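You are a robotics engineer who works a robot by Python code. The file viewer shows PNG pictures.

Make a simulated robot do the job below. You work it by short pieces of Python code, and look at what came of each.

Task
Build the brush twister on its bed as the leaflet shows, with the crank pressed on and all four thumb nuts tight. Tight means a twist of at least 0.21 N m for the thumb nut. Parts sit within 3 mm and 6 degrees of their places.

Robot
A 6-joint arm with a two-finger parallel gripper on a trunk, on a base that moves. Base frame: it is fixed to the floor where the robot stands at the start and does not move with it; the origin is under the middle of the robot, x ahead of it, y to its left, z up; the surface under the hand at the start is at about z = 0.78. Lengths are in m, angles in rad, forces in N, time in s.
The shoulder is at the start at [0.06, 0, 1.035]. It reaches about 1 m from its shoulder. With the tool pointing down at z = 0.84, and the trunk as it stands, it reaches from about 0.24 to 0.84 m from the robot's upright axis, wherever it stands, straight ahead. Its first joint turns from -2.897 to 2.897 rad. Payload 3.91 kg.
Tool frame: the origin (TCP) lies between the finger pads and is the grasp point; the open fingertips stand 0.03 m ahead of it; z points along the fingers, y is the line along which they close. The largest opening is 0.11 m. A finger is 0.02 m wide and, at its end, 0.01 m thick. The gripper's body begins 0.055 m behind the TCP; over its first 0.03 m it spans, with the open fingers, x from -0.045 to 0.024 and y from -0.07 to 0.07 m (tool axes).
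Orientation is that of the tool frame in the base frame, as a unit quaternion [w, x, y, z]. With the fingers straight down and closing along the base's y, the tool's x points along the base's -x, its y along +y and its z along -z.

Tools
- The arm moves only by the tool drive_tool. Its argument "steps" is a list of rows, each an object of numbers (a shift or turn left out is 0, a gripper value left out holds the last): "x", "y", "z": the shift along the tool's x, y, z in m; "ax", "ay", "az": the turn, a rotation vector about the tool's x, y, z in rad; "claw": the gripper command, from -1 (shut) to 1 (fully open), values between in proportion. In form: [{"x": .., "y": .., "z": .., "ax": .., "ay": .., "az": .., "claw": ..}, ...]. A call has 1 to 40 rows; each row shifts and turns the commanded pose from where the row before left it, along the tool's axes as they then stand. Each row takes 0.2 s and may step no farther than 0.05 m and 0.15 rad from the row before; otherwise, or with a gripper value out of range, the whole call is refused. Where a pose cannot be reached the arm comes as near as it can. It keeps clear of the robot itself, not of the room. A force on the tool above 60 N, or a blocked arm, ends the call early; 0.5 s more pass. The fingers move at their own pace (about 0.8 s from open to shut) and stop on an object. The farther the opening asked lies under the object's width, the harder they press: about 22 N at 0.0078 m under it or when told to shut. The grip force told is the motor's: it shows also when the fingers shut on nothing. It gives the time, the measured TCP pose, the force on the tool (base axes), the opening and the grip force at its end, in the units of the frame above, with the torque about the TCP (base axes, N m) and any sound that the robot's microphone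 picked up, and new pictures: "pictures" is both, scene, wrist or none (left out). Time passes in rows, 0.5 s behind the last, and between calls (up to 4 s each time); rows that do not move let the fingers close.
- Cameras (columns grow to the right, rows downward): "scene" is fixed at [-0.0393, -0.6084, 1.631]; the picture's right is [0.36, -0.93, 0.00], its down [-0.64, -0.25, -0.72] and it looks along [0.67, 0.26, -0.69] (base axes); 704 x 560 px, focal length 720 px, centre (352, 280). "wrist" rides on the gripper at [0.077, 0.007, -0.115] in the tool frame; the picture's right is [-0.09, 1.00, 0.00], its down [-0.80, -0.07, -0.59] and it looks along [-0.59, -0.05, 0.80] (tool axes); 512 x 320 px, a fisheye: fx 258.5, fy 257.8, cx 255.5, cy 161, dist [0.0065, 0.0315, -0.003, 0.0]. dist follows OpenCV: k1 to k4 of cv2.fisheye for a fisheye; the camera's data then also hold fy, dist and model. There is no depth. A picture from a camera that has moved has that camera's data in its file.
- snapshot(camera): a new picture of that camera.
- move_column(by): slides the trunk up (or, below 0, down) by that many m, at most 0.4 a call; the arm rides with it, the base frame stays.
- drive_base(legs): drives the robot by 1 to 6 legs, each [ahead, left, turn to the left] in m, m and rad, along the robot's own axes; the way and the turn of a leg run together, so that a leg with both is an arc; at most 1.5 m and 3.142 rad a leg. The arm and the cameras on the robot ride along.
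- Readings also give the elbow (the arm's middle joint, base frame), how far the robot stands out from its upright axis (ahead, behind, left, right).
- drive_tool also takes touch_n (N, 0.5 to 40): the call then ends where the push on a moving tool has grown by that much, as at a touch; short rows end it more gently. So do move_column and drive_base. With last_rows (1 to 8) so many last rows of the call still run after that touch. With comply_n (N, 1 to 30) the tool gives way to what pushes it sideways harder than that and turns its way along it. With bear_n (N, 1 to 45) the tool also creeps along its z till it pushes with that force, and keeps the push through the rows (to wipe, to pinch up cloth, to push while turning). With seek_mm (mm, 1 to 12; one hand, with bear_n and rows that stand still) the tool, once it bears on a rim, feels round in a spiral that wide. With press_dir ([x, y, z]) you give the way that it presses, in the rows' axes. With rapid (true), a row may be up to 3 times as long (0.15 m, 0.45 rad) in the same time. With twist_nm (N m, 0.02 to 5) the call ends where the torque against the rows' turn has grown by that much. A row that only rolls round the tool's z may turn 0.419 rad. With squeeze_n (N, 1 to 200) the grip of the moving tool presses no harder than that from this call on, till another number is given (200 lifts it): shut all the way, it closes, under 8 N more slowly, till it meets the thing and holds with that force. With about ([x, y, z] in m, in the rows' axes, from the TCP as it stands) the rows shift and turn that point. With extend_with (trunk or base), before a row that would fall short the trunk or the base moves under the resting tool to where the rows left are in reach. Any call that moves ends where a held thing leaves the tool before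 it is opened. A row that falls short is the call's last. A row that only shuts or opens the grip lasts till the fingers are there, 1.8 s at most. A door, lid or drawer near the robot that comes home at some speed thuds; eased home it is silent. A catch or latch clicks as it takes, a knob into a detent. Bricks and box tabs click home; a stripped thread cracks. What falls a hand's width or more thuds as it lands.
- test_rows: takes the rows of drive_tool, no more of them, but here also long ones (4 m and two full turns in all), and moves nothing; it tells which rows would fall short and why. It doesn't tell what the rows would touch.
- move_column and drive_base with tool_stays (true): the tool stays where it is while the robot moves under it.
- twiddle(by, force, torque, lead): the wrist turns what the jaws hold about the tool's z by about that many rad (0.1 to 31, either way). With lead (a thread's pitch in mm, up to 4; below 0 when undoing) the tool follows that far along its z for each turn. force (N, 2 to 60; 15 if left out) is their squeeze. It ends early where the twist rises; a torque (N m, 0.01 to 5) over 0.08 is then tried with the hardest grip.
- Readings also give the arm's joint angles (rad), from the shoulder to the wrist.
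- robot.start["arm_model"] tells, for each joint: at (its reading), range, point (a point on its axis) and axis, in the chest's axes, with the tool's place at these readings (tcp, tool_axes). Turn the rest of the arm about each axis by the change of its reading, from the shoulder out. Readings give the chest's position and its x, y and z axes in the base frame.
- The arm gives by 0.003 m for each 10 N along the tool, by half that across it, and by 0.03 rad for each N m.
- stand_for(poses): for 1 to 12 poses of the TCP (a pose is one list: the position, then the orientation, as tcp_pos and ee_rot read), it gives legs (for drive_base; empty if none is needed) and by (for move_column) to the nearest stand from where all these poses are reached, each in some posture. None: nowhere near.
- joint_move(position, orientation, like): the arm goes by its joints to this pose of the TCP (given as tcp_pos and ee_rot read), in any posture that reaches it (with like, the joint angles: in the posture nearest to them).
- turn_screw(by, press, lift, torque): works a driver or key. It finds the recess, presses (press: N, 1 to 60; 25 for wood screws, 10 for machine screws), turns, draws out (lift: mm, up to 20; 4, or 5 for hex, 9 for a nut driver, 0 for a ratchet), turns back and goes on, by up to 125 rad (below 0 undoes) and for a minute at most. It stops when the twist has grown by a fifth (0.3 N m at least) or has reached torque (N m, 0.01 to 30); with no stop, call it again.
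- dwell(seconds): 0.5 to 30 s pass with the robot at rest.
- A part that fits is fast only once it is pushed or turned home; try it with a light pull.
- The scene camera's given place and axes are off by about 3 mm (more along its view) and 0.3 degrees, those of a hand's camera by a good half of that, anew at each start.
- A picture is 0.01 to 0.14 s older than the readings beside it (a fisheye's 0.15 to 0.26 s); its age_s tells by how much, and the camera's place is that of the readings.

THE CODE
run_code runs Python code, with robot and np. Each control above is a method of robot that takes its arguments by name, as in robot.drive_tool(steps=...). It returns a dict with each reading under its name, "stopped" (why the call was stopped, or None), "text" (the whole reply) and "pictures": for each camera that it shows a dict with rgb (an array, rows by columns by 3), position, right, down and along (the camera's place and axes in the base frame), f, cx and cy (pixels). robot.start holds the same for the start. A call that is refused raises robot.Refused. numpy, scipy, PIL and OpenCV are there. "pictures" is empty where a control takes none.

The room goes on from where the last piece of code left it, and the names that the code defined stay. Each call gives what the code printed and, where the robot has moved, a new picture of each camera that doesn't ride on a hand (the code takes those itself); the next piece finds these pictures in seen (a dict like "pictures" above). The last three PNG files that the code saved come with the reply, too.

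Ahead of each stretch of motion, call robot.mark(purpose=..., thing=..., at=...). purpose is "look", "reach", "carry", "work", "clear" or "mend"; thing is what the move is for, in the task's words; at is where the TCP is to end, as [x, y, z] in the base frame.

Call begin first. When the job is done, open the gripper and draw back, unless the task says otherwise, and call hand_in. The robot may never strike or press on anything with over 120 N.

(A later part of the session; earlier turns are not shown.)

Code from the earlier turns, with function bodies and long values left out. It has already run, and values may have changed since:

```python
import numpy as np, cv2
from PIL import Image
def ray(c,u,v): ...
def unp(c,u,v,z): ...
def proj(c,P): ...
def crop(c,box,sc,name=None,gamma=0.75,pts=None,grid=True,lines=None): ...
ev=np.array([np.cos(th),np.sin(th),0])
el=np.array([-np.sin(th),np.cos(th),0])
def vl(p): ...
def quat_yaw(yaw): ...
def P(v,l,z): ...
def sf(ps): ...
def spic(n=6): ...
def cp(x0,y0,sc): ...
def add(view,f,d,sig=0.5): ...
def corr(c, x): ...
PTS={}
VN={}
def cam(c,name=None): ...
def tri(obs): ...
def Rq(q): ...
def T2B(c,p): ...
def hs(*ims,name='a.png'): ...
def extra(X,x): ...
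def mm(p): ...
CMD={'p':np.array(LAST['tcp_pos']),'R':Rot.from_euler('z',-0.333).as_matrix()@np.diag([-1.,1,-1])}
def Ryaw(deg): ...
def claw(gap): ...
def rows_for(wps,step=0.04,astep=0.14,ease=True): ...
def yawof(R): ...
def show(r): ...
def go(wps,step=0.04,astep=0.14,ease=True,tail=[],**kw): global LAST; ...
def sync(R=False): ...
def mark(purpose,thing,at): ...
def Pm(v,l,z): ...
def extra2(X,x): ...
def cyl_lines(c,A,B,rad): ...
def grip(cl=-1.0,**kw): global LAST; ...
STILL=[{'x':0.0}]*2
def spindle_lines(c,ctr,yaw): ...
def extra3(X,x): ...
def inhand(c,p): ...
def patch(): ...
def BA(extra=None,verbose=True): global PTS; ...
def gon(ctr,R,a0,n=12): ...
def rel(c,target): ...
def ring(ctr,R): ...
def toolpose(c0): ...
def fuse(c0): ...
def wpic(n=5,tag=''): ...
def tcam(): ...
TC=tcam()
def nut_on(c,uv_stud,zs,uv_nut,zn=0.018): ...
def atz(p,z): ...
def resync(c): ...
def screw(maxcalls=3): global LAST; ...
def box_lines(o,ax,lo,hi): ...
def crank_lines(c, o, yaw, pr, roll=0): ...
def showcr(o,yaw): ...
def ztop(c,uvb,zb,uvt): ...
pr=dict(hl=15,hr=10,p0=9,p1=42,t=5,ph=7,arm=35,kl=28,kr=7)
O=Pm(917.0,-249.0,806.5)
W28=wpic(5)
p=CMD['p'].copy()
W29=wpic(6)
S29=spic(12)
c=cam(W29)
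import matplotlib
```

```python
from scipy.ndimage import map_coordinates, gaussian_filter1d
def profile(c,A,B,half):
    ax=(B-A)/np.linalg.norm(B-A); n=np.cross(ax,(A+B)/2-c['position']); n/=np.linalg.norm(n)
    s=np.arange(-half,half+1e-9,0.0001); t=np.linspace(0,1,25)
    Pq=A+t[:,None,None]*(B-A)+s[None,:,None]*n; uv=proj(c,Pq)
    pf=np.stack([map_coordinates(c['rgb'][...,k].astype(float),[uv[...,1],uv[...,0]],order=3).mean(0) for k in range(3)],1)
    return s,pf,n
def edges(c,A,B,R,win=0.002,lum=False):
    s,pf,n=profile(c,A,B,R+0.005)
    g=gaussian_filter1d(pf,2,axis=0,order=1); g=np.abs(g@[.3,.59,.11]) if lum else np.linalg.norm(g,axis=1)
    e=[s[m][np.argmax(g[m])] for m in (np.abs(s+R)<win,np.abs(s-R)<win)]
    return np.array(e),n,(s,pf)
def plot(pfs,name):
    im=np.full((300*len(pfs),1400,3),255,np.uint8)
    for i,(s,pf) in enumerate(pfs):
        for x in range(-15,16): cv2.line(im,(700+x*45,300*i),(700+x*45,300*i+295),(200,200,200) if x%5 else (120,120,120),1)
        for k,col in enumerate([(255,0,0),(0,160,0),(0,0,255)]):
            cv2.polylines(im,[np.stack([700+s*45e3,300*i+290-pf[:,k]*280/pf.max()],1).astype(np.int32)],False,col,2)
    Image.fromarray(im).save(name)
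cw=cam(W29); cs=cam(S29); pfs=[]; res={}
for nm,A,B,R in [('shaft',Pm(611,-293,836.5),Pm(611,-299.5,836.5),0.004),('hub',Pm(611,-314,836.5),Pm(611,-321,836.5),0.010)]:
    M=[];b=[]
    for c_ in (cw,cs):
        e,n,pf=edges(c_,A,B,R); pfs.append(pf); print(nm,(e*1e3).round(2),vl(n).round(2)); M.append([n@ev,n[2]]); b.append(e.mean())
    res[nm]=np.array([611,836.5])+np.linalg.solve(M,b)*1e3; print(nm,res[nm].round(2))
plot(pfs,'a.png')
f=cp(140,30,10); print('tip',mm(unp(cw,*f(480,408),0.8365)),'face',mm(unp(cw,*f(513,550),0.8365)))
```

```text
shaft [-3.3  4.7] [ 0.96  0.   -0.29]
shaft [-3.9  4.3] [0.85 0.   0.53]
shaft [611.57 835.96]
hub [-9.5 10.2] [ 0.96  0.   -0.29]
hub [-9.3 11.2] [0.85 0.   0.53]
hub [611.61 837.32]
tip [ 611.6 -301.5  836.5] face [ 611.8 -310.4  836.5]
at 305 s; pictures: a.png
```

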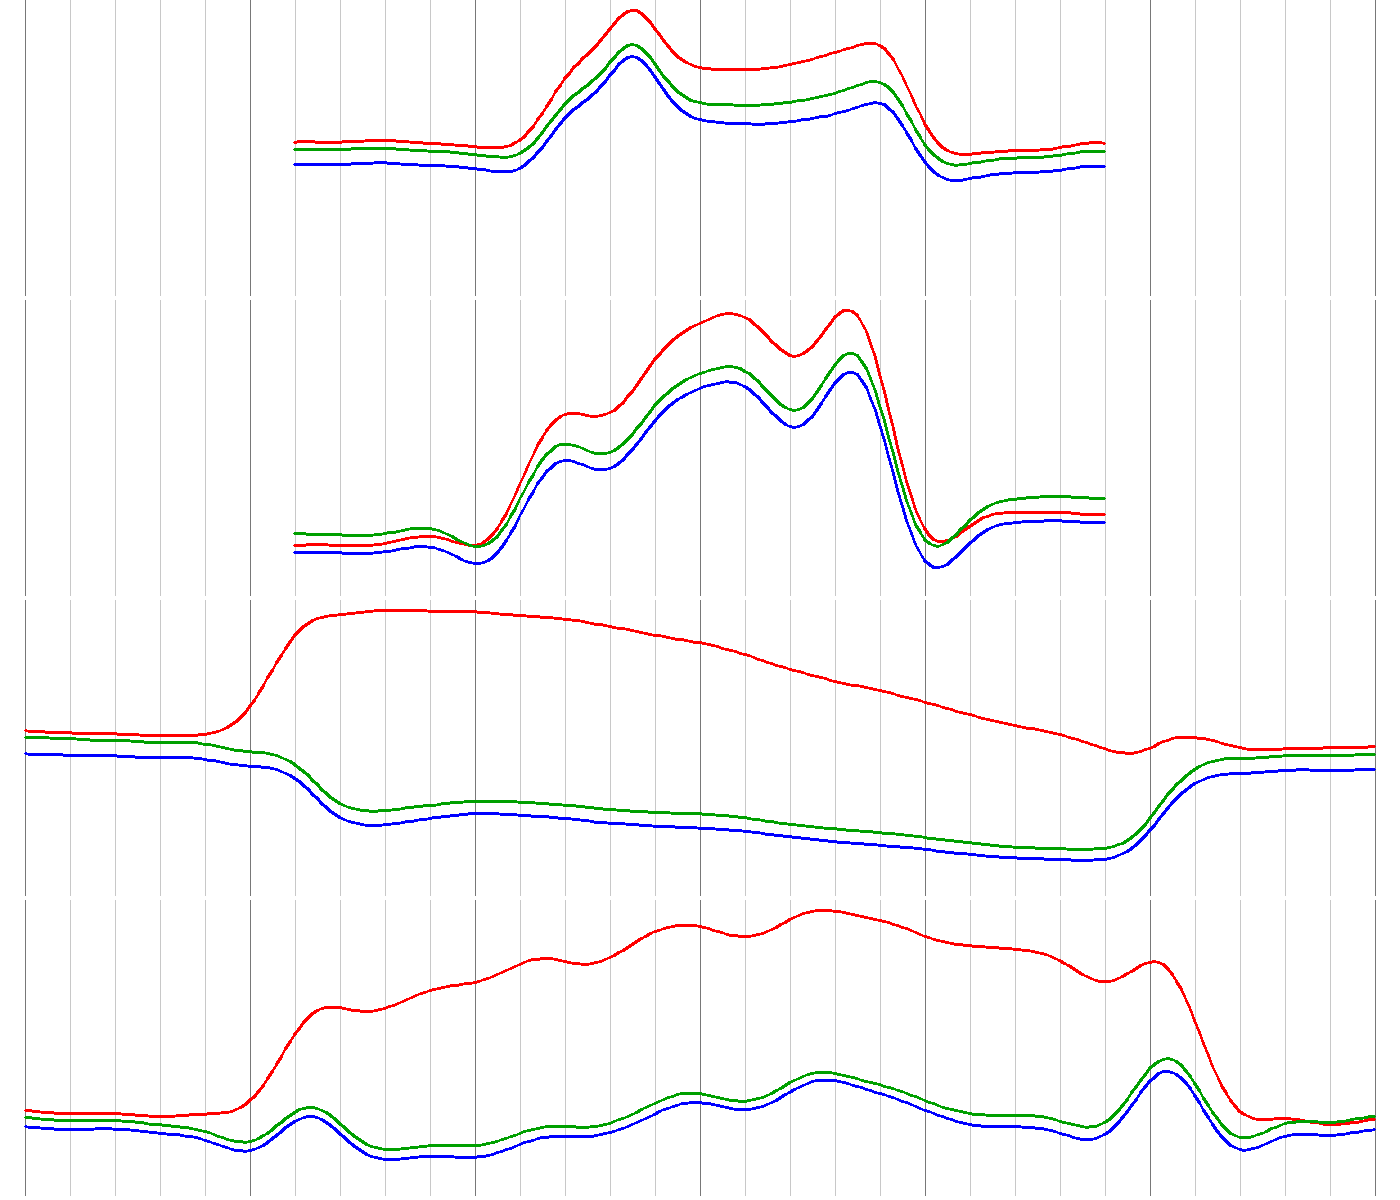

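```python
CMD['R']=Ryaw(-90.05); CMD['p']=Pm(645.8,-340.3,864.5)
mark('work','crank',Pm(645.8,-316.5,863.2))
r=go([(Pm(645.7,-335,863.2),Ryaw(-90.35),None),(Pm(645.8,-315.5,863.2),None,None)],step=0.0025,touch_n=6)
W30=wpic(5); S30=spic(10)
hs(crop(cam(W30),(140,30,290,165),5,gamma=0.7),crop(cam(S30),(365,380,445,440),11,gamma=0.6))
```

```text
t 307.0 stop: None | tcp [ 647.  -317.8  863.9] cmd [ 645.8 -315.5  863.2] yaw -90.11 tilt [ 0.02 -0.16] F [ 0.1 -5.   1.6] T [0.02 0.03 0.13] gap 0.0146 gf 22.2
   > joints allow a turn about the tool's z of: [1.222, -4.538]
   > heard: snap
at 307 s; pictures: scene, a.png
```

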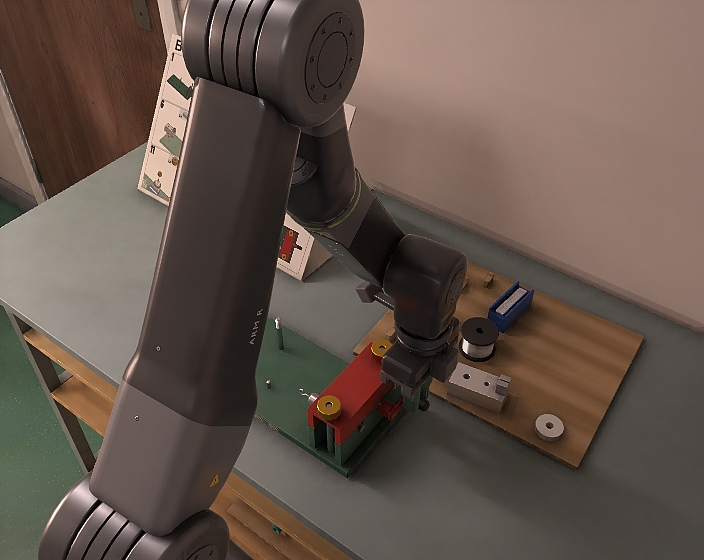

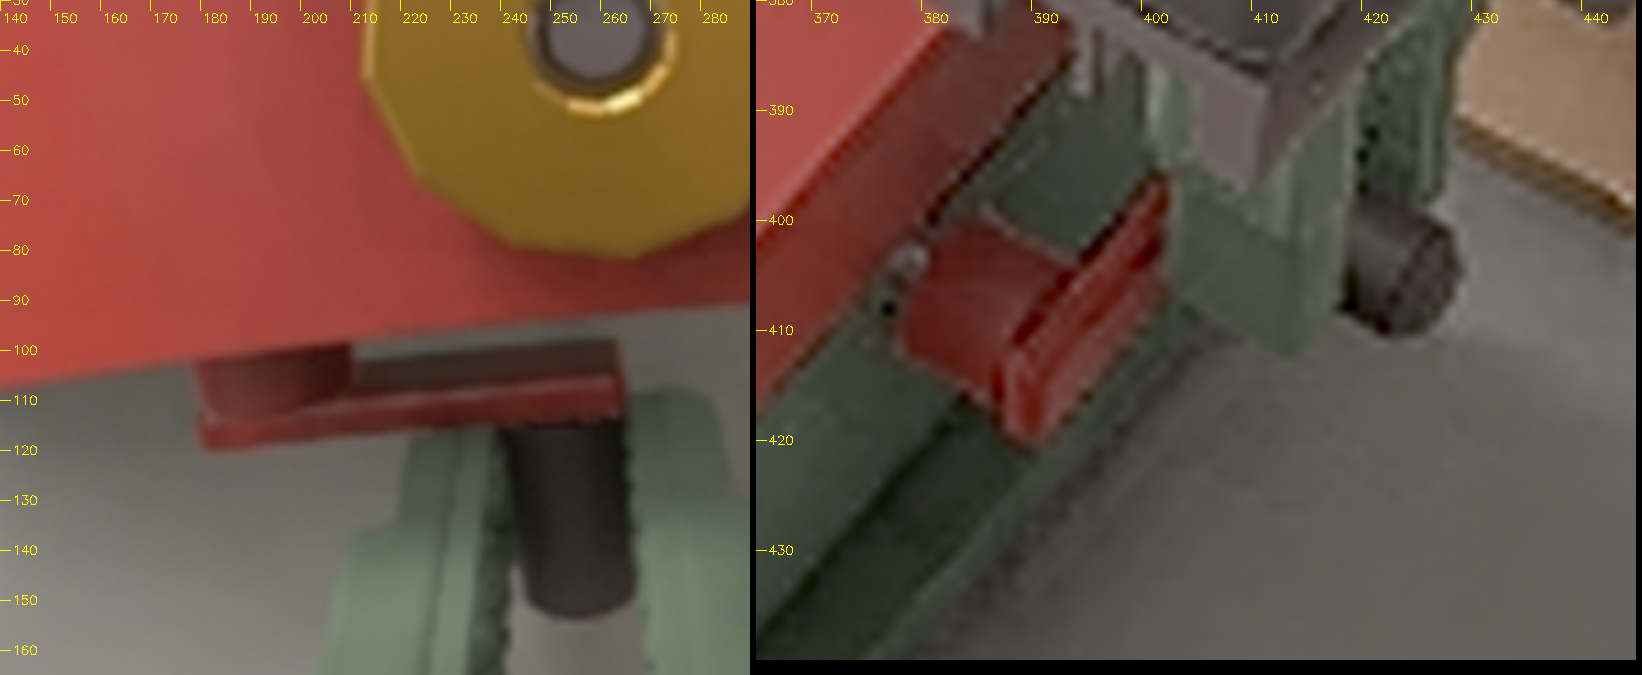

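```python
r=go([(Pm(645.8,-313.3,863.4),None,None)],step=0.0008,tail=STILL)
W31=wpic(4); print(mm(W31['tcp']))
r=go([(Pm(645.8,-319.3,863.4),None,None)],step=0.001,tail=STILL)
W32=wpic(4); S32=spic(10); print(mm(W32['tcp']))
hs(crop(cam(W31),(140,30,290,165),5,gamma=0.7),crop(cam(W32),(140,30,290,165),5,gamma=0.7))
```

```text
t 308.0 stop: None | tcp [ 647.4 -317.4  864. ] cmd [ 645.8 -313.3  863.4] yaw -89.95 tilt [ 0.11 -0.23] F [ 0.6 -9.1 -0.3] T [-0.17 -0.02  0.21] gap 0.0146 gf 22.2
   > mean force: [-2.07, -10.02, -0.23]
   > joints allow a turn about the tool's z of: [1.222, -4.538]
[ 647.5 -317.7  864.2]
t 309.7 stop: None | tcp [ 646.2 -319.8  862.5] cmd [ 645.8 -319.3  863.4] yaw -90.69 tilt [0.07 0.09] F [-1.4  3.3 -1.7] T [ 0.03  0.02 -0.07] gap 0.0146 gf 21.7
   > mean force: [-0.4, 3.15, -1.11]
   > joints allow a turn about the tool's z of: [1.396, -4.538]
[ 646.  -320.3  863.6]
at 310 s; pictures: scene, a.png
```

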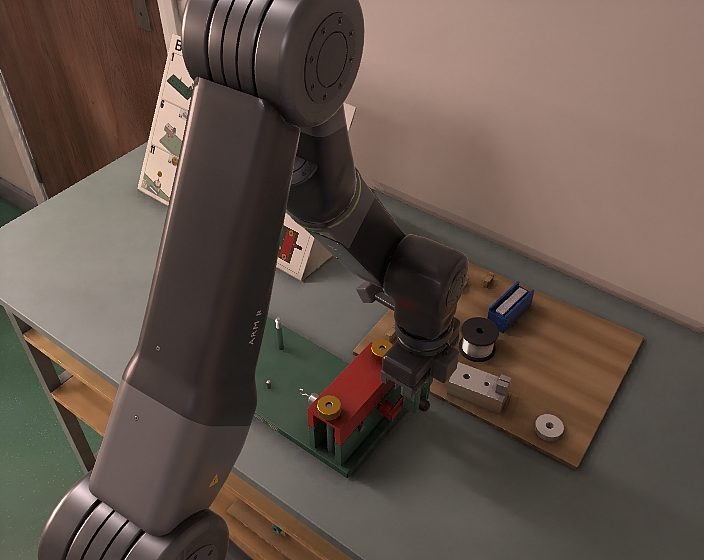

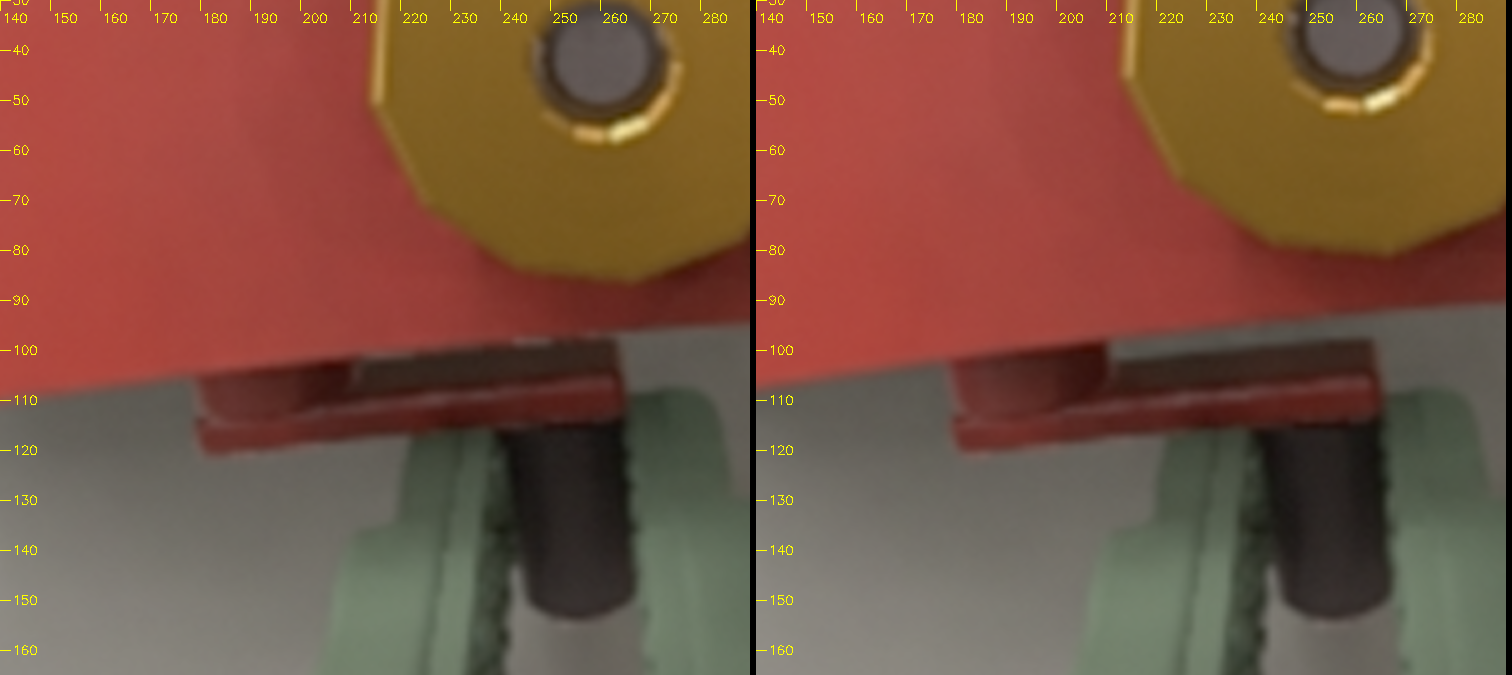

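```python
mark('clear','crank',Pm(646,-322,885))
r=go([(Pm(645.8,-317.9,863.6),None,claw(0.028))],tail=[{'claw':claw(0.028)}])
mark('reach','tailstock block',Pm(740.7,-366.3,824))
r=go([(Pm(647,-321,882),None,None),(Pm(690,-343,890),Ryaw(-85),claw(0.054)),(Pm(740.7,-366.3,868),Ryaw(-80),None)],step=0.035,tail=STILL)
W33=wpic(5); S33=spic(8); c=cam(W33)
crop(c,(0,0,512,200),3,'a.png')
crop(c,(200,40,310,175),9,'b.png',pts=[PTS[k] for k in('tbig','tsm','tFL','tBL','tFR','tBR')])
crop(cam(S33),(290,330,450,480),8,'c.png',gamma=0.65)
```

```text
t 310.7 stop: None | tcp [ 646.  -319.6  863.6] cmd [ 645.8 -317.9  863.6] yaw -90.69 tilt [0.07 0.09] F [0.4 0.6 1. ] T [ 0.03 -0.02 -0.01] gap 0.0289 gf 0.0
   > joints allow a turn about the tool's z of: [1.396, -4.538]
t 312.5 stop: None | tcp [ 739.8 -367.4  866.8] cmd [ 740.7 -366.3  868. ] yaw -80.59 tilt [-0.16 -0.03] F [ 0.3 -0.2  0.1] T [0.02 0.03 0.  ] gap 0.0537 gf 0.1
   > mean force: [0.05, -0.17, 0.42]
   > joints allow a turn about the tool's z of: [1.571, -4.363]
at 313 s; pictures: scene, a.png, b.png, c.png
```

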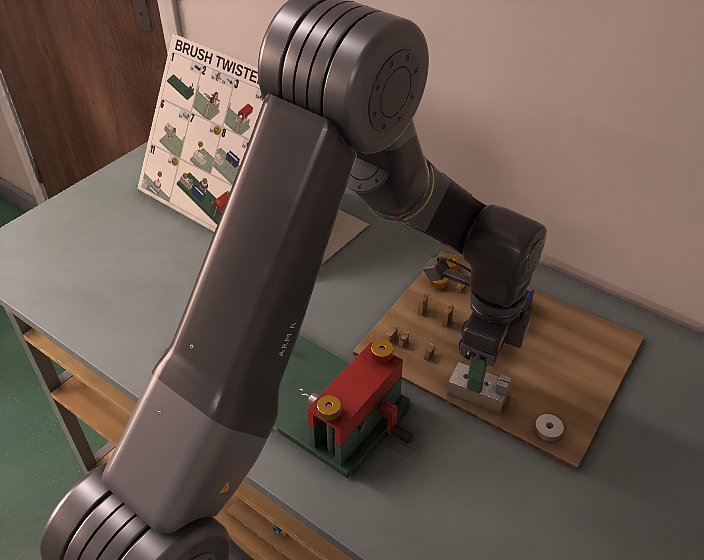

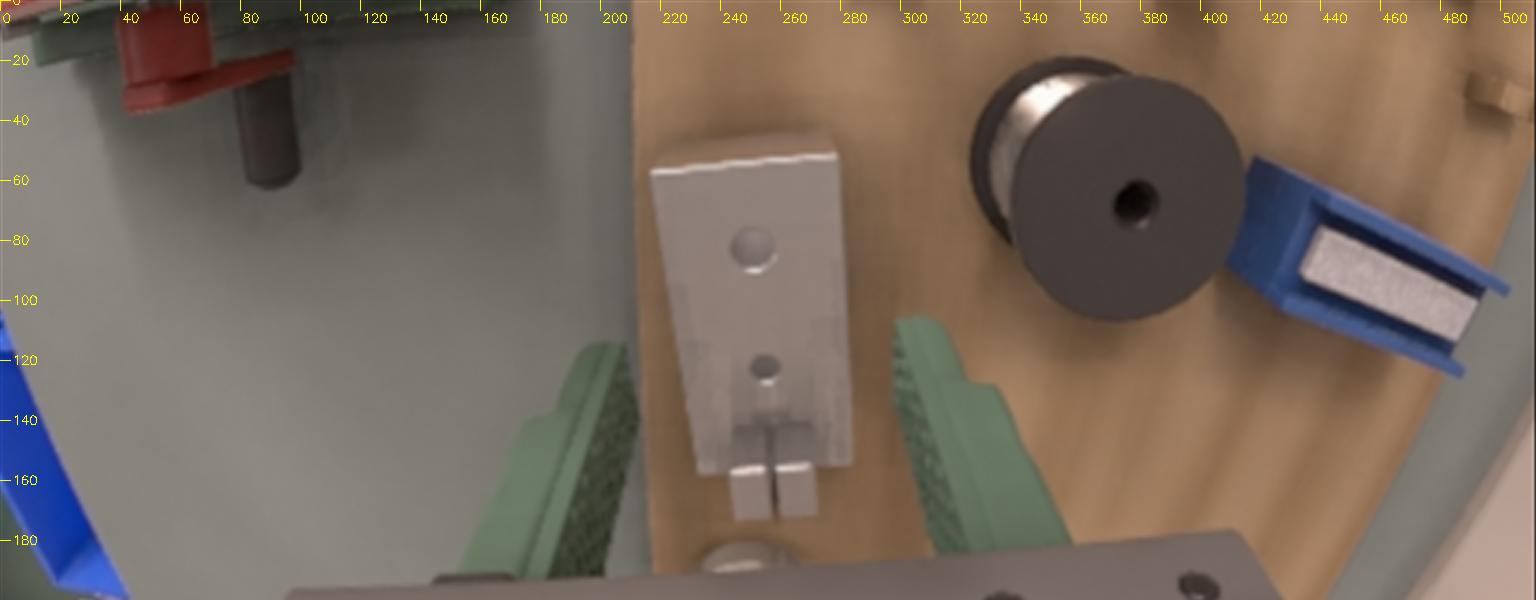

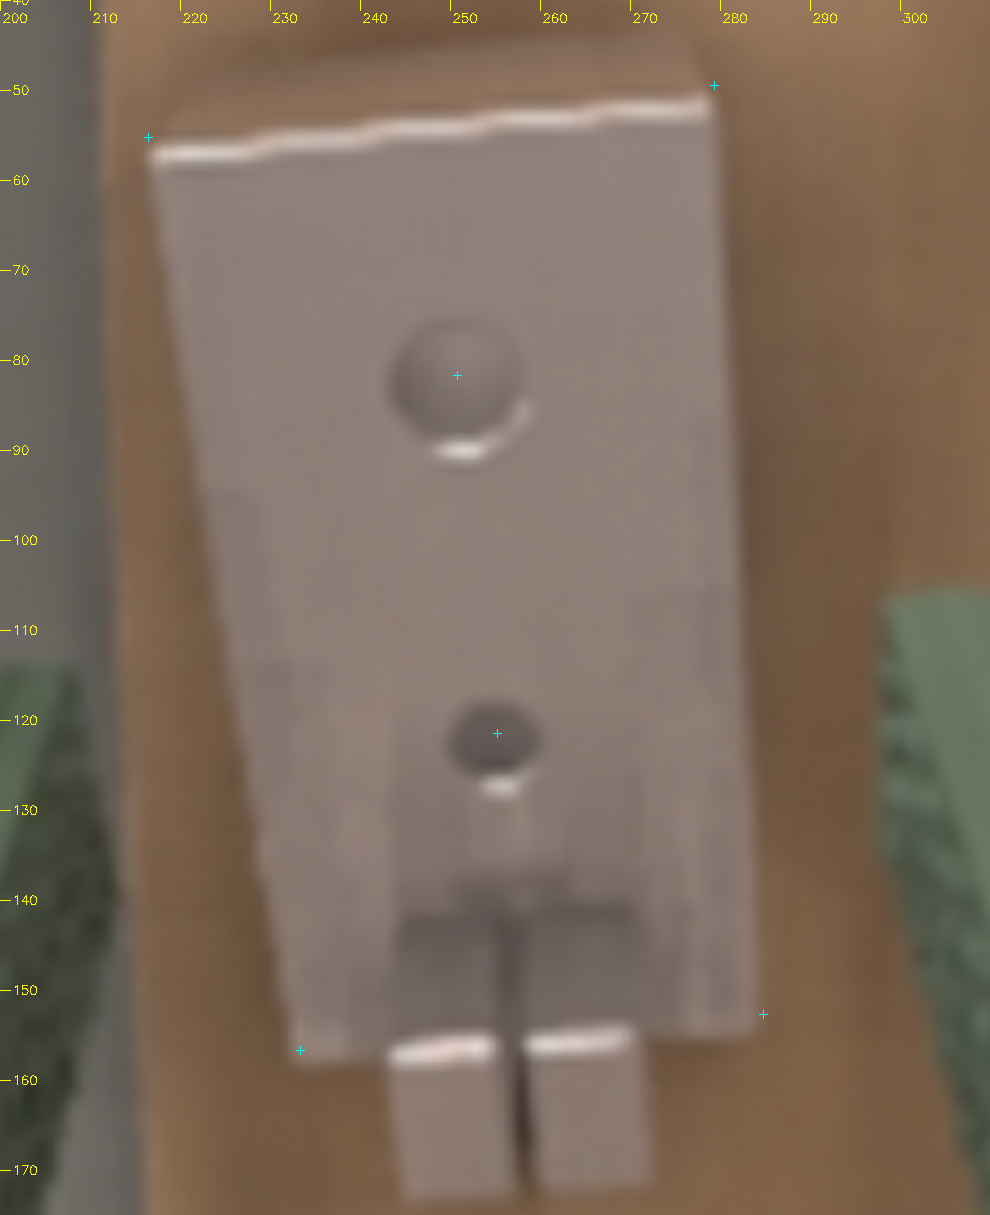

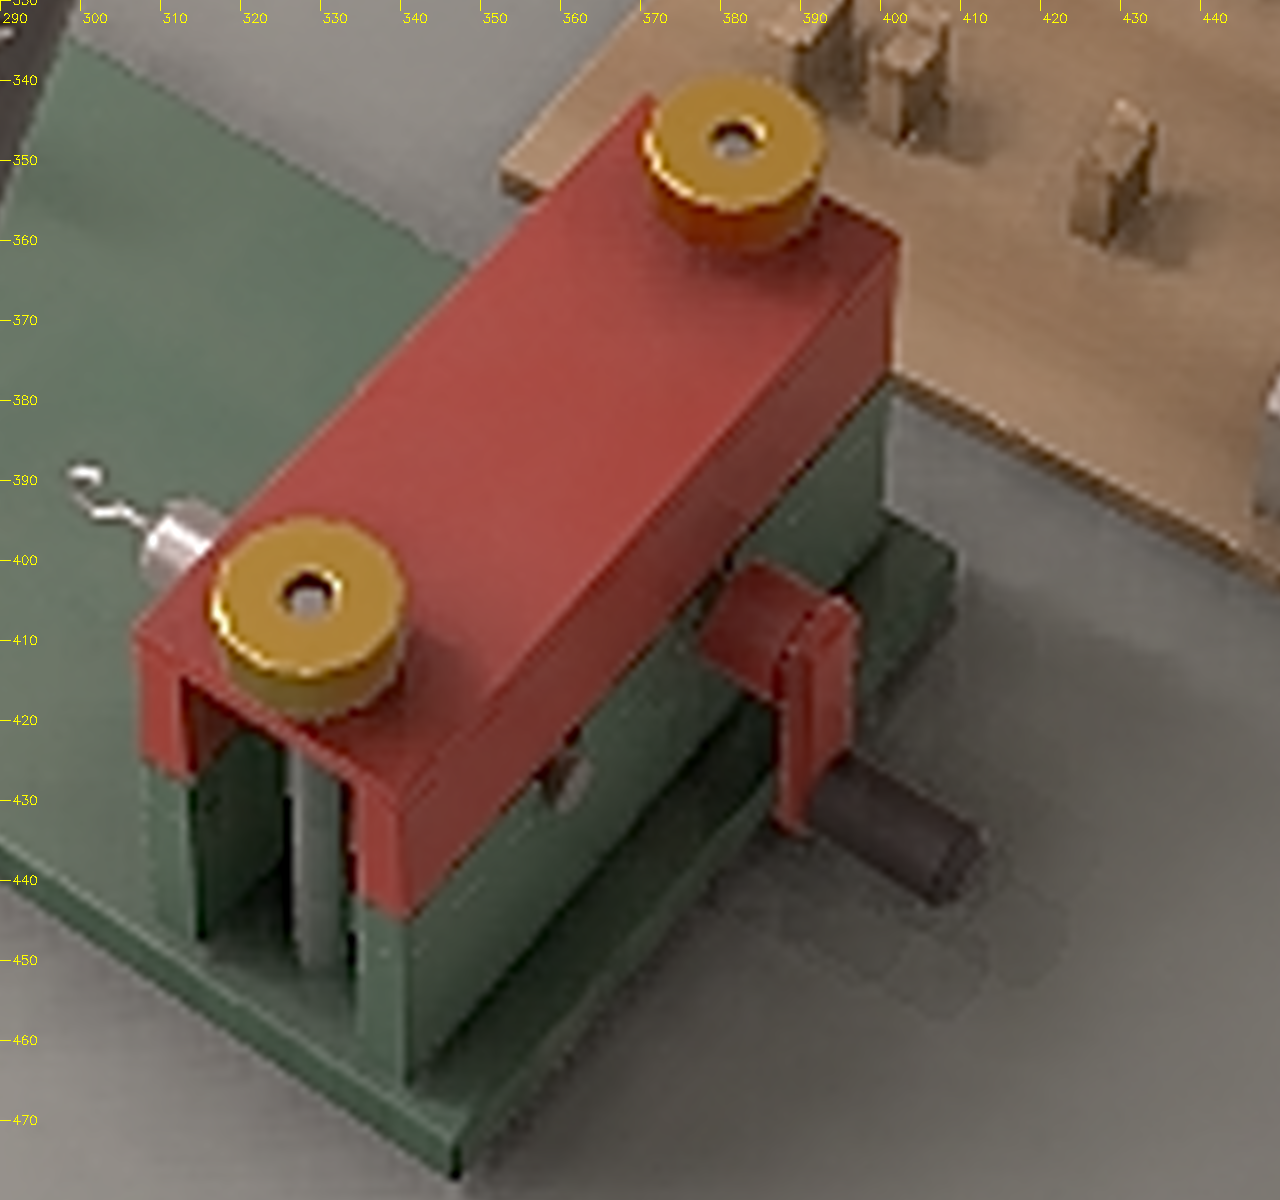

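```python
resync(W33); CMD['R']=Ryaw(-80.5)
f=cp(200,40,9); cs_=[unp(c,*f(*q),0.8177) for q in [(147,148),(712,97),(757,1037),(294,1066)]]
hb=unp(c,*f(458,385),0.8177); hsm=unp(c,*f(495,742),0.8177)
mid=np.mean(cs_,0); ax=(cs_[2]+cs_[3]-cs_[0]-cs_[1])/2; yw=np.degrees(np.arctan2(ax@el,ax@ev))
print(mm(mid),yw,mm(hb),mm(hsm),np.linalg.norm(hb-hsm),np.linalg.norm(ax),np.linalg.norm(cs_[0]-cs_[1]))
g_=atz(mid,0.8245)
r=go([(g_+[0,0,0.02],Ryaw(yw),None),(g_,None,None)],step=0.025,tail=[{'x':0.0},{'claw':-1.0}])
W34=wpic(5); c=cam(W34); print(mm(c['tcp']))
crop(c,(190,55,320,195),8,'b.png')
```

```text
[ 740.  -367.9  817.7] -80.45707763999475 [ 736.9 -348.2  817.7] [ 741.9 -377.7  817.7] 0.02994239196556916 0.08038284158782213 0.039588375336237734
t 314.5 stop: None | tcp [ 739.4 -366.2  826.5] cmd [ 740.  -367.9  824.5] yaw -80.11 tilt [0.18 0.29] F [ 0.1 -0.3 -0.6] T [-0.05 -0.05  0.03] gap 0.0397 gf 21.9
   > mean force: [0.22, 0.05, 0.37]
   > joints allow a turn about the tool's z of: [1.571, -4.363]
[ 739.8 -367.3  825.5]
at 315 s; pictures: scene, b.png
```

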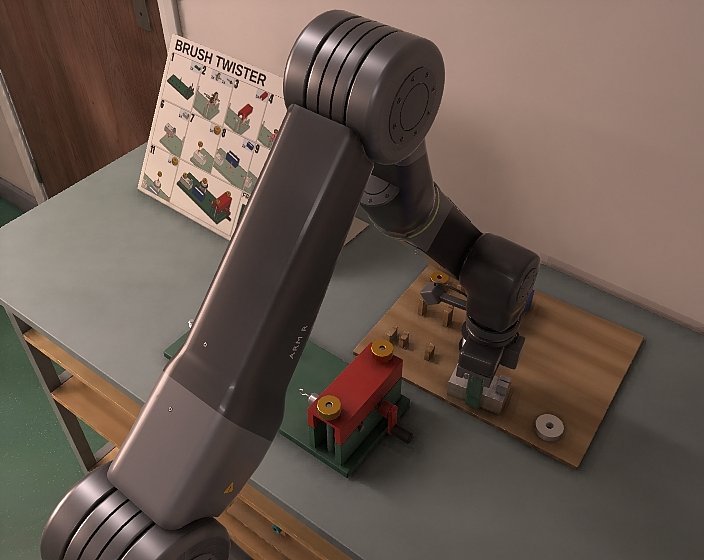

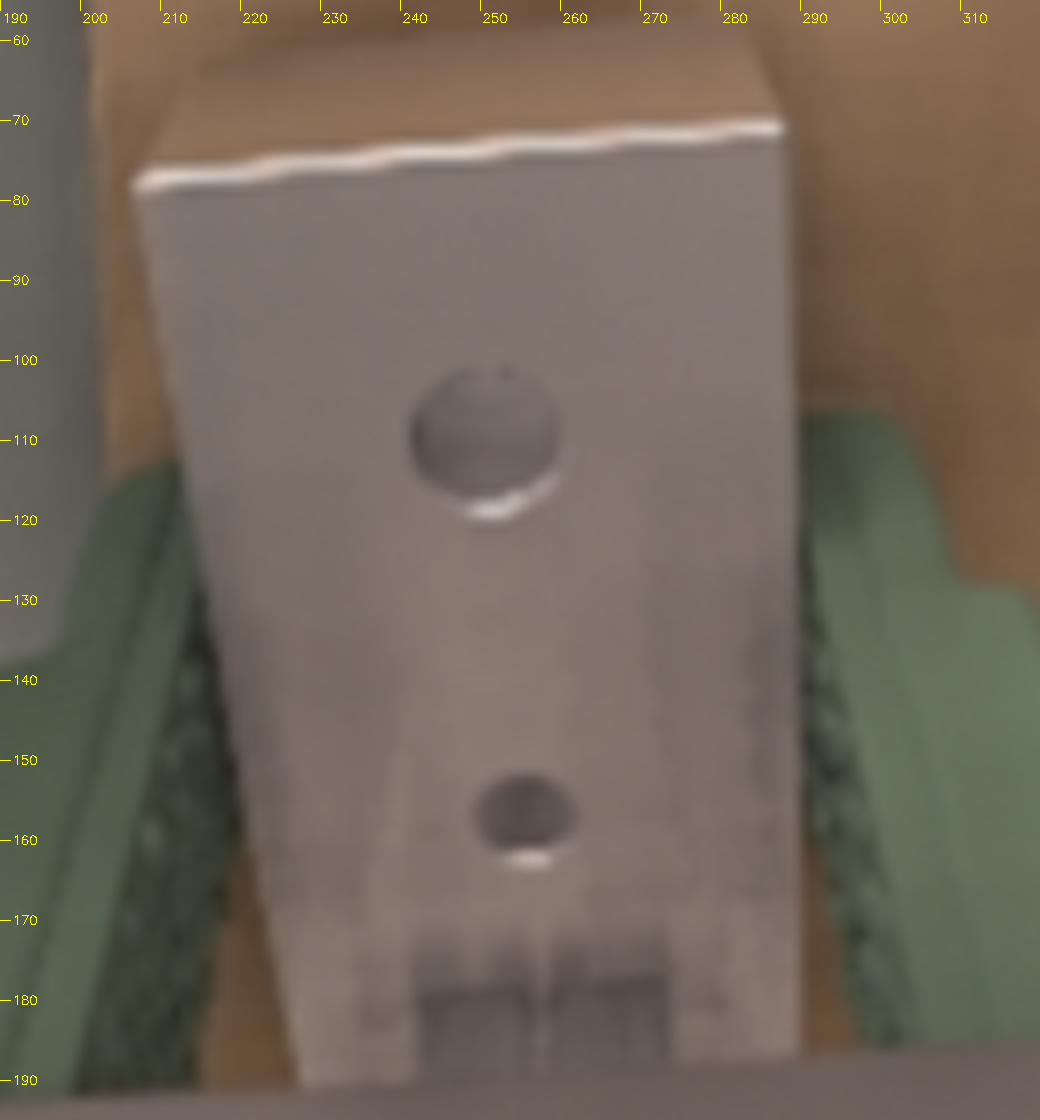

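```python
hB=unp(TC,250.6,109.7,0.0076); hS=unp(TC,255.7,156.8,0.0076); print(hB*1e3,hS*1e3,np.linalg.norm(hB-hS))
mark('carry','tailstock block',Pm(568.7,9.5,832))
p=CMD['p'].copy()
r=go([(p+Pm(0,0,25),None,None),(Pm(732,-355,900),None,None),(Pm(708,-310,940),Ryaw(-82),None),(Pm(640,-175,948),Ryaw(-86),None),(Pm(590,-78,925),Ryaw(-89.5),None),(Pm(568.7,-36,895),Ryaw(-90.4),None)],step=0.046,tail=STILL)
W35=wpic(6); S35=spic(8); c=cam(W35); print(mm(c['tcp']))
crop(c,(0,0,512,200),3,'a.png')
crop(c,(215,0,285,80),14,'b.png',pts=[PTS['sL'],PTS['p1']])
```

```text
[19.85196097  0.02630926  7.6       ] [-10.09154564  -0.00688431   7.6       ] 0.02994352501139001
t 318.7 stop: None | tcp [567.2 -35.2 896.3] cmd [568.7 -36.  895. ] yaw -90.11 tilt [0. 0.] F [ 0.1  0.5 -3.3] T [0.01 0.01 0.02] gap 0.0397 gf 22.1
   > mean force: [-0.07, 0.03, -2.64]
   > joints allow a turn about the tool's z of: [0.524, -5.236]
[567.8 -36.5 896.8]
at 319 s; pictures: scene, a.png, b.png
```

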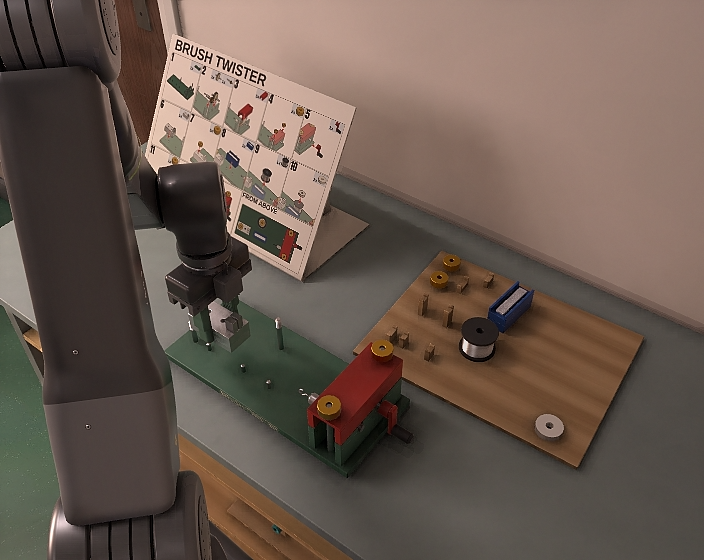

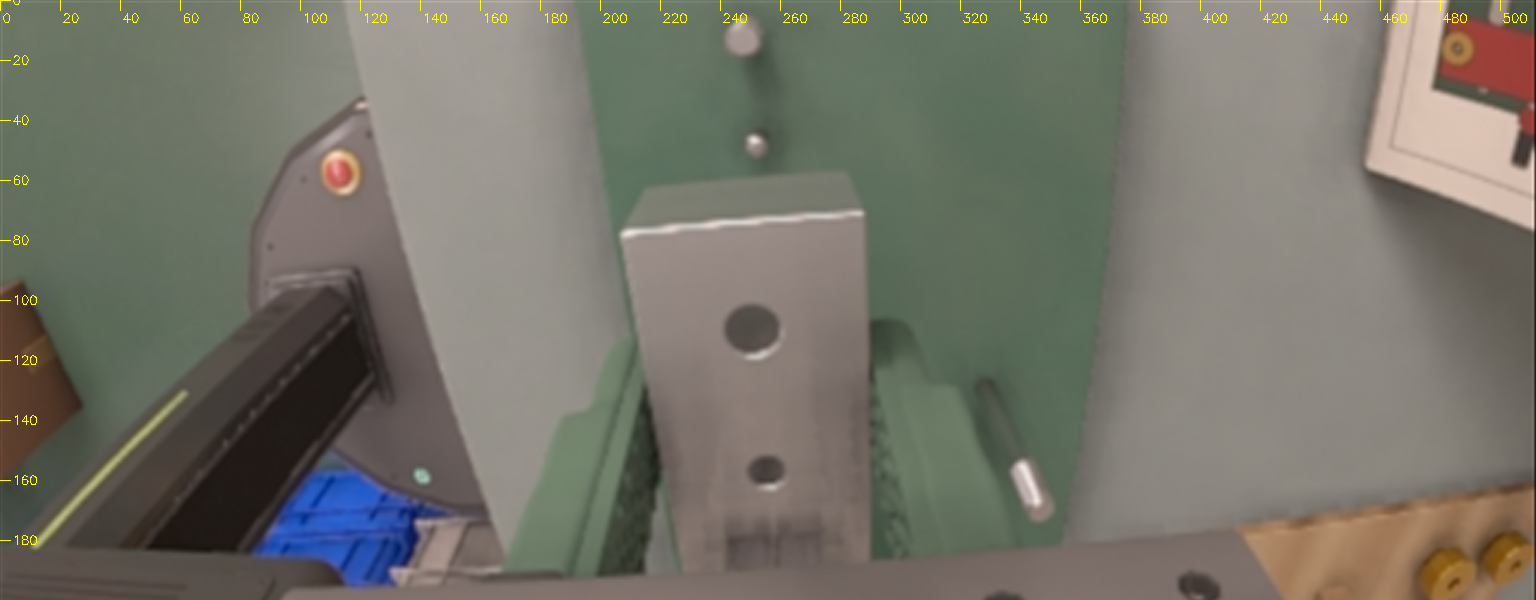

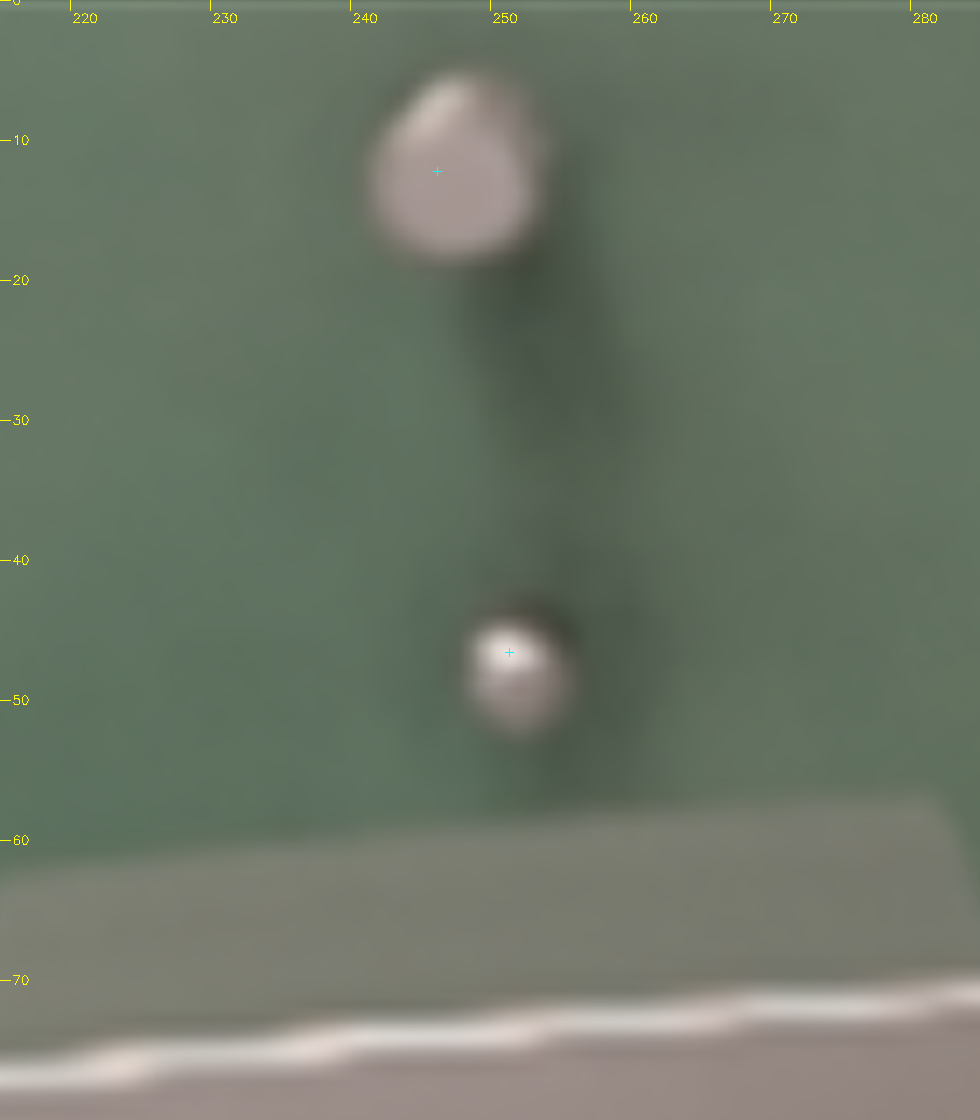

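```python
st=unp(c,247.3,13.1,0.8398); pn=unp(c,252.2,48.4,0.805); print(mm(st),mm(pn),yawof(Rq(c['q'])))
resync(W35); CMD['R']=Ryaw(yawof(Rq(c['q'])))
Rt=Ryaw(-90.35)
t1=st-Rt@[hB[0],0,0]; t2=pn-Rt@[hS[0],0,0]; print(mm(t1),mm(t2)); p=(t1+t2)/2
r=go([(atz(p,0.893)-el*0.012,Rt,None),(atz(p,0.884),None,None)],step=0.02)
r=go([(atz(p,0.826),None,None)],step=0.005,touch_n=6)
W36=wpic(5); S36=spic(8)
hs(crop(cam(W36),(190,40,320,195),6),crop(cam(S36),(150,280,260,390),8))
```

```text
[569.4  28.8 839.8] [569.   -1.9 805. ] -90.16387939157917
[569.2   8.9 839.8] [569.1   8.2 805. ]
t 319.9 stop: None | tcp [568.3   8.2 885.4] cmd [569.1   8.6 884. ] yaw -90.11 tilt [-0.16 -0.02] F [ 1.  -1.1 -2.5] T [0.04 0.03 0.  ] gap 0.0397 gf 22.3
   > joints allow a turn about the tool's z of: [0.524, -5.411]
t 321.7 stop: stopped in row 7: the force on the tool changed by as much as was asked; the commanded pose now lies on the row's line, as far along as the tool got | tcp [568.4  10.  860.1] cmd [569.1   8.6 826. ] yaw -90.11 tilt [0. 0.] F [ 0.5  0.5 -2.4] T [-0.03  0.01  0.01] gap 0.0397 gf 22.0
   > joints allow a turn about the tool's z of: [0.524, -5.411]
   > stopped in row 7: the force on the tool changed by as much as was asked; the commanded pose now lies on the row's line, as far along as the tool got
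at 322 s; pictures: scene, a.png
```

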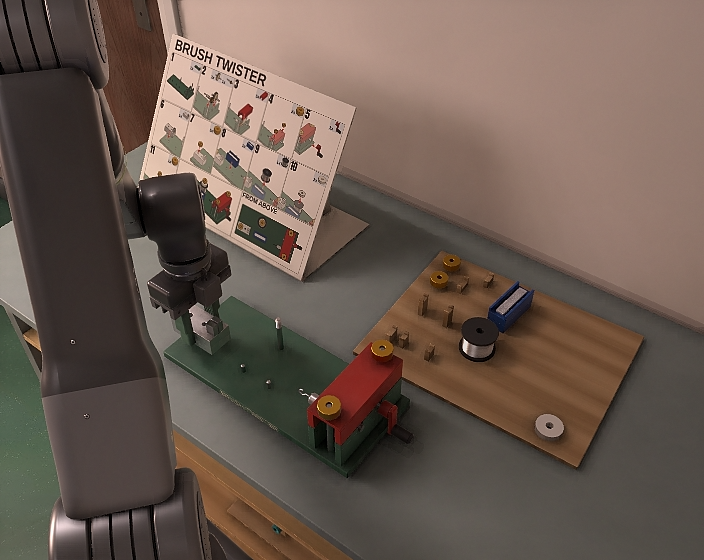

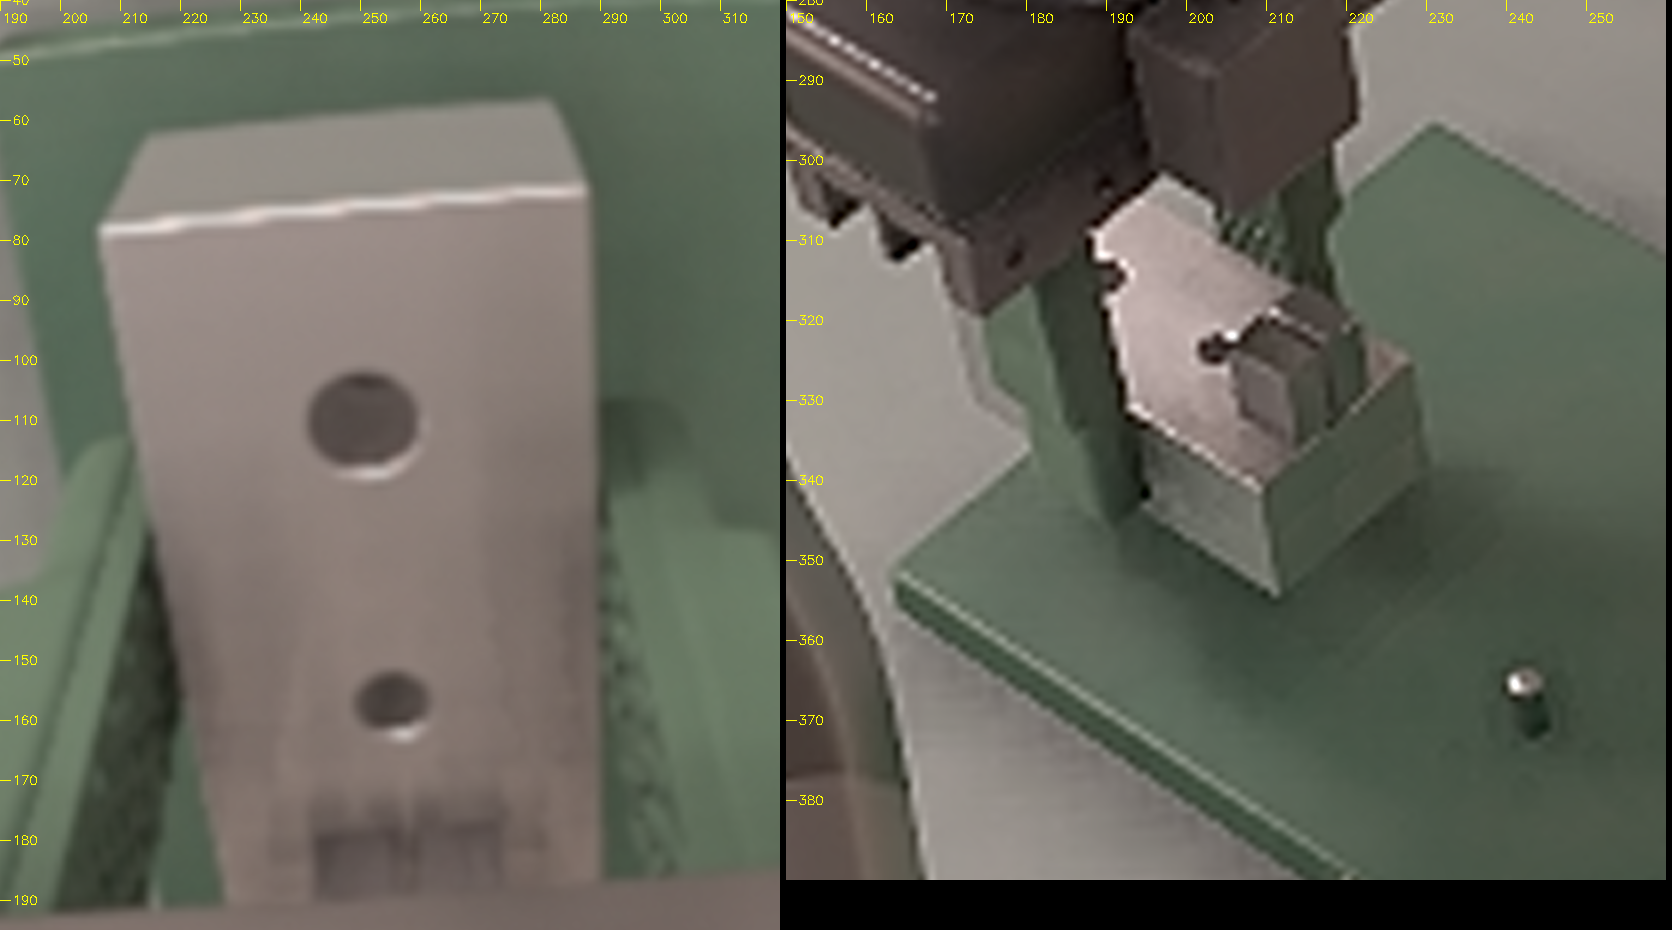

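```python
def edgeoff(c,A,B,nrm,half=0.004):
    s=np.arange(-half,half+1e-9,0.00005); t=np.linspace(0,1,40)
    Pq=A+t[:,None,None]*(B-A)+s[None,:,None]*nrm; uv=proj(c,Pq)
    pf=np.stack([map_coordinates(c['rgb'][...,k].astype(float),[uv[...,1],uv[...,0]],order=3).mean(0) for k in range(3)],1)
    g=np.linalg.norm(gaussian_filter1d(pf,4,axis=0,order=1),axis=1); return round(s[np.argmax(g)]*1e3,2)
c5=cam(W35);c6=cam(W36); zb=793.6
for nm,c_ in (('W35',c5),('W36',c6)):
    print(nm,mm(c_['tcp']),'front',edgeoff(c_,Pm(524.2,35,zb),Pm(524.0,5,zb),ev),'rear',edgeoff(c_,Pm(674,35,zb),Pm(673.8,5,zb),ev))
print('left edge W36',edgeoff(c6,Pm(540,53.7,zb),Pm(600,53.3,zb),el),edgeoff(c6,Pm(600,53.3,zb),Pm(660,52.9,zb),el))
for k in('W0','W5','W8','W12'):
    c_=cam(globals()[k],k if k in VN else None); print(k,edgeoff(c_,Pm(610,53.3,zb),Pm(665,52.9,zb),el))
print(mm(PTS['bedFL']),mm(PTS['bedBL']))
print('hole now',mm(T2B(c6,unp(TC,250.4,110.0,0.0074))))
crop(c6,(0,0,512,200),3,'a.png',lines=[np.linspace(PTS['bedFL'],PTS['bedBL'],20),np.linspace(PTS['bedFL'],Pm(523.3,-100,zb),20)])
```

```text
W35 [567.8 -36.5 896.8] front 0.5 rear 0.15
W36 [568.9   9.3 860.2] front 0.8 rear 0.1
left edge W36 -1.05 -1.2
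W0 -0.5
W5 -0.1
W8 0.2
W12 -0.75
[524.2  53.8 793.6] [673.7  53.1 793.6]
hole now [568.8  29.1 852.8]
at 322 s; pictures: a.png
```

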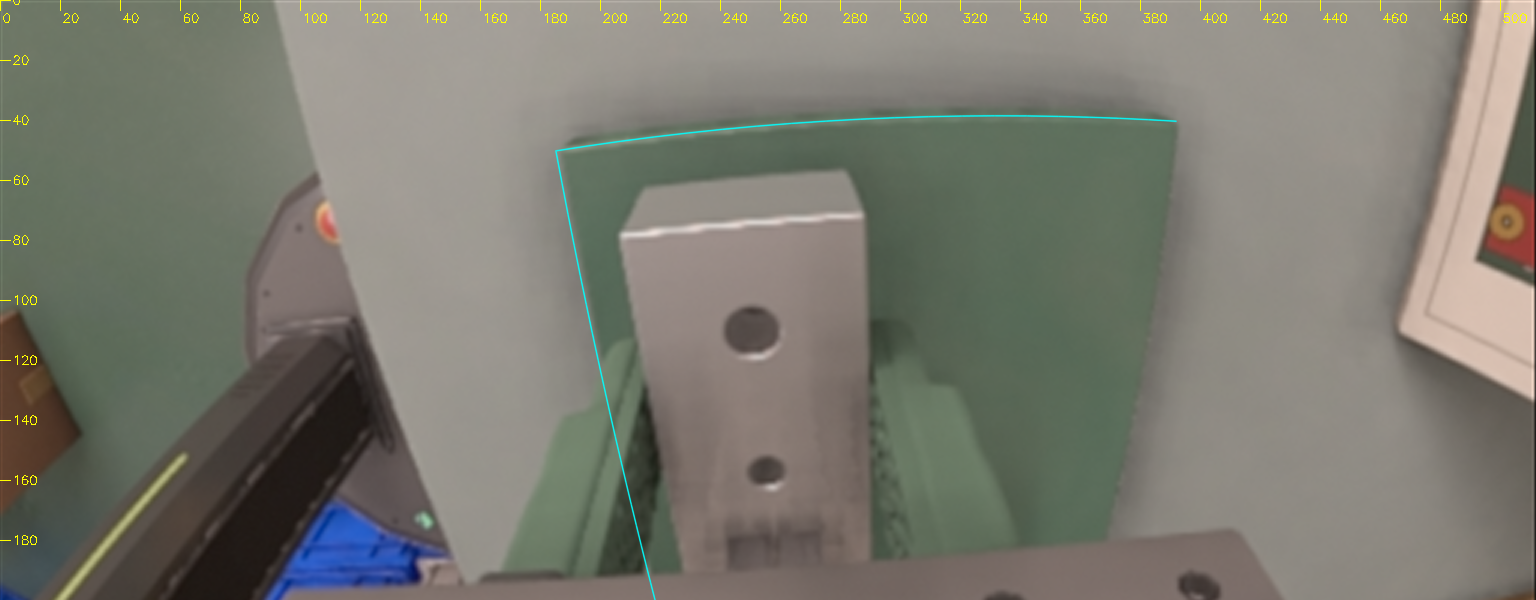

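```python
CMD['p']=Pm(568.9,9.2,860.2); CMD['R']=Ryaw(-90.12)
r=go([(Pm(569.55,8.65,860.0),Ryaw(-90.35),None),(Pm(569.55,8.65,827),None,None)],step=0.004,touch_n=6)
W37=wpic(5); S37=spic(8)
hs(crop(cam(W37),(190,40,320,195),6),crop(cam(S37),(150,280,260,390),8))
```

```text
t 322.9 stop: stopped in row 3: the force on the tool changed by as much as was asked; the commanded pose now lies on the row's line, as far along as the tool got | tcp [568.9   8.6 859.9] cmd [569.6   8.7 827. ] yaw -90.69 tilt [-0.36  0.28] F [ 0.3  1.9 -2.4] T [0.07 0.02 0.  ] gap 0.0397 gf 22.2
   > joints allow a turn about the tool's z of: [0.524, -5.411]
   > stopped in row 3: the force on the tool changed by as much as was asked; the commanded pose now lies on the row's line, as far along as the tool got
at 323 s; pictures: scene, a.png
```

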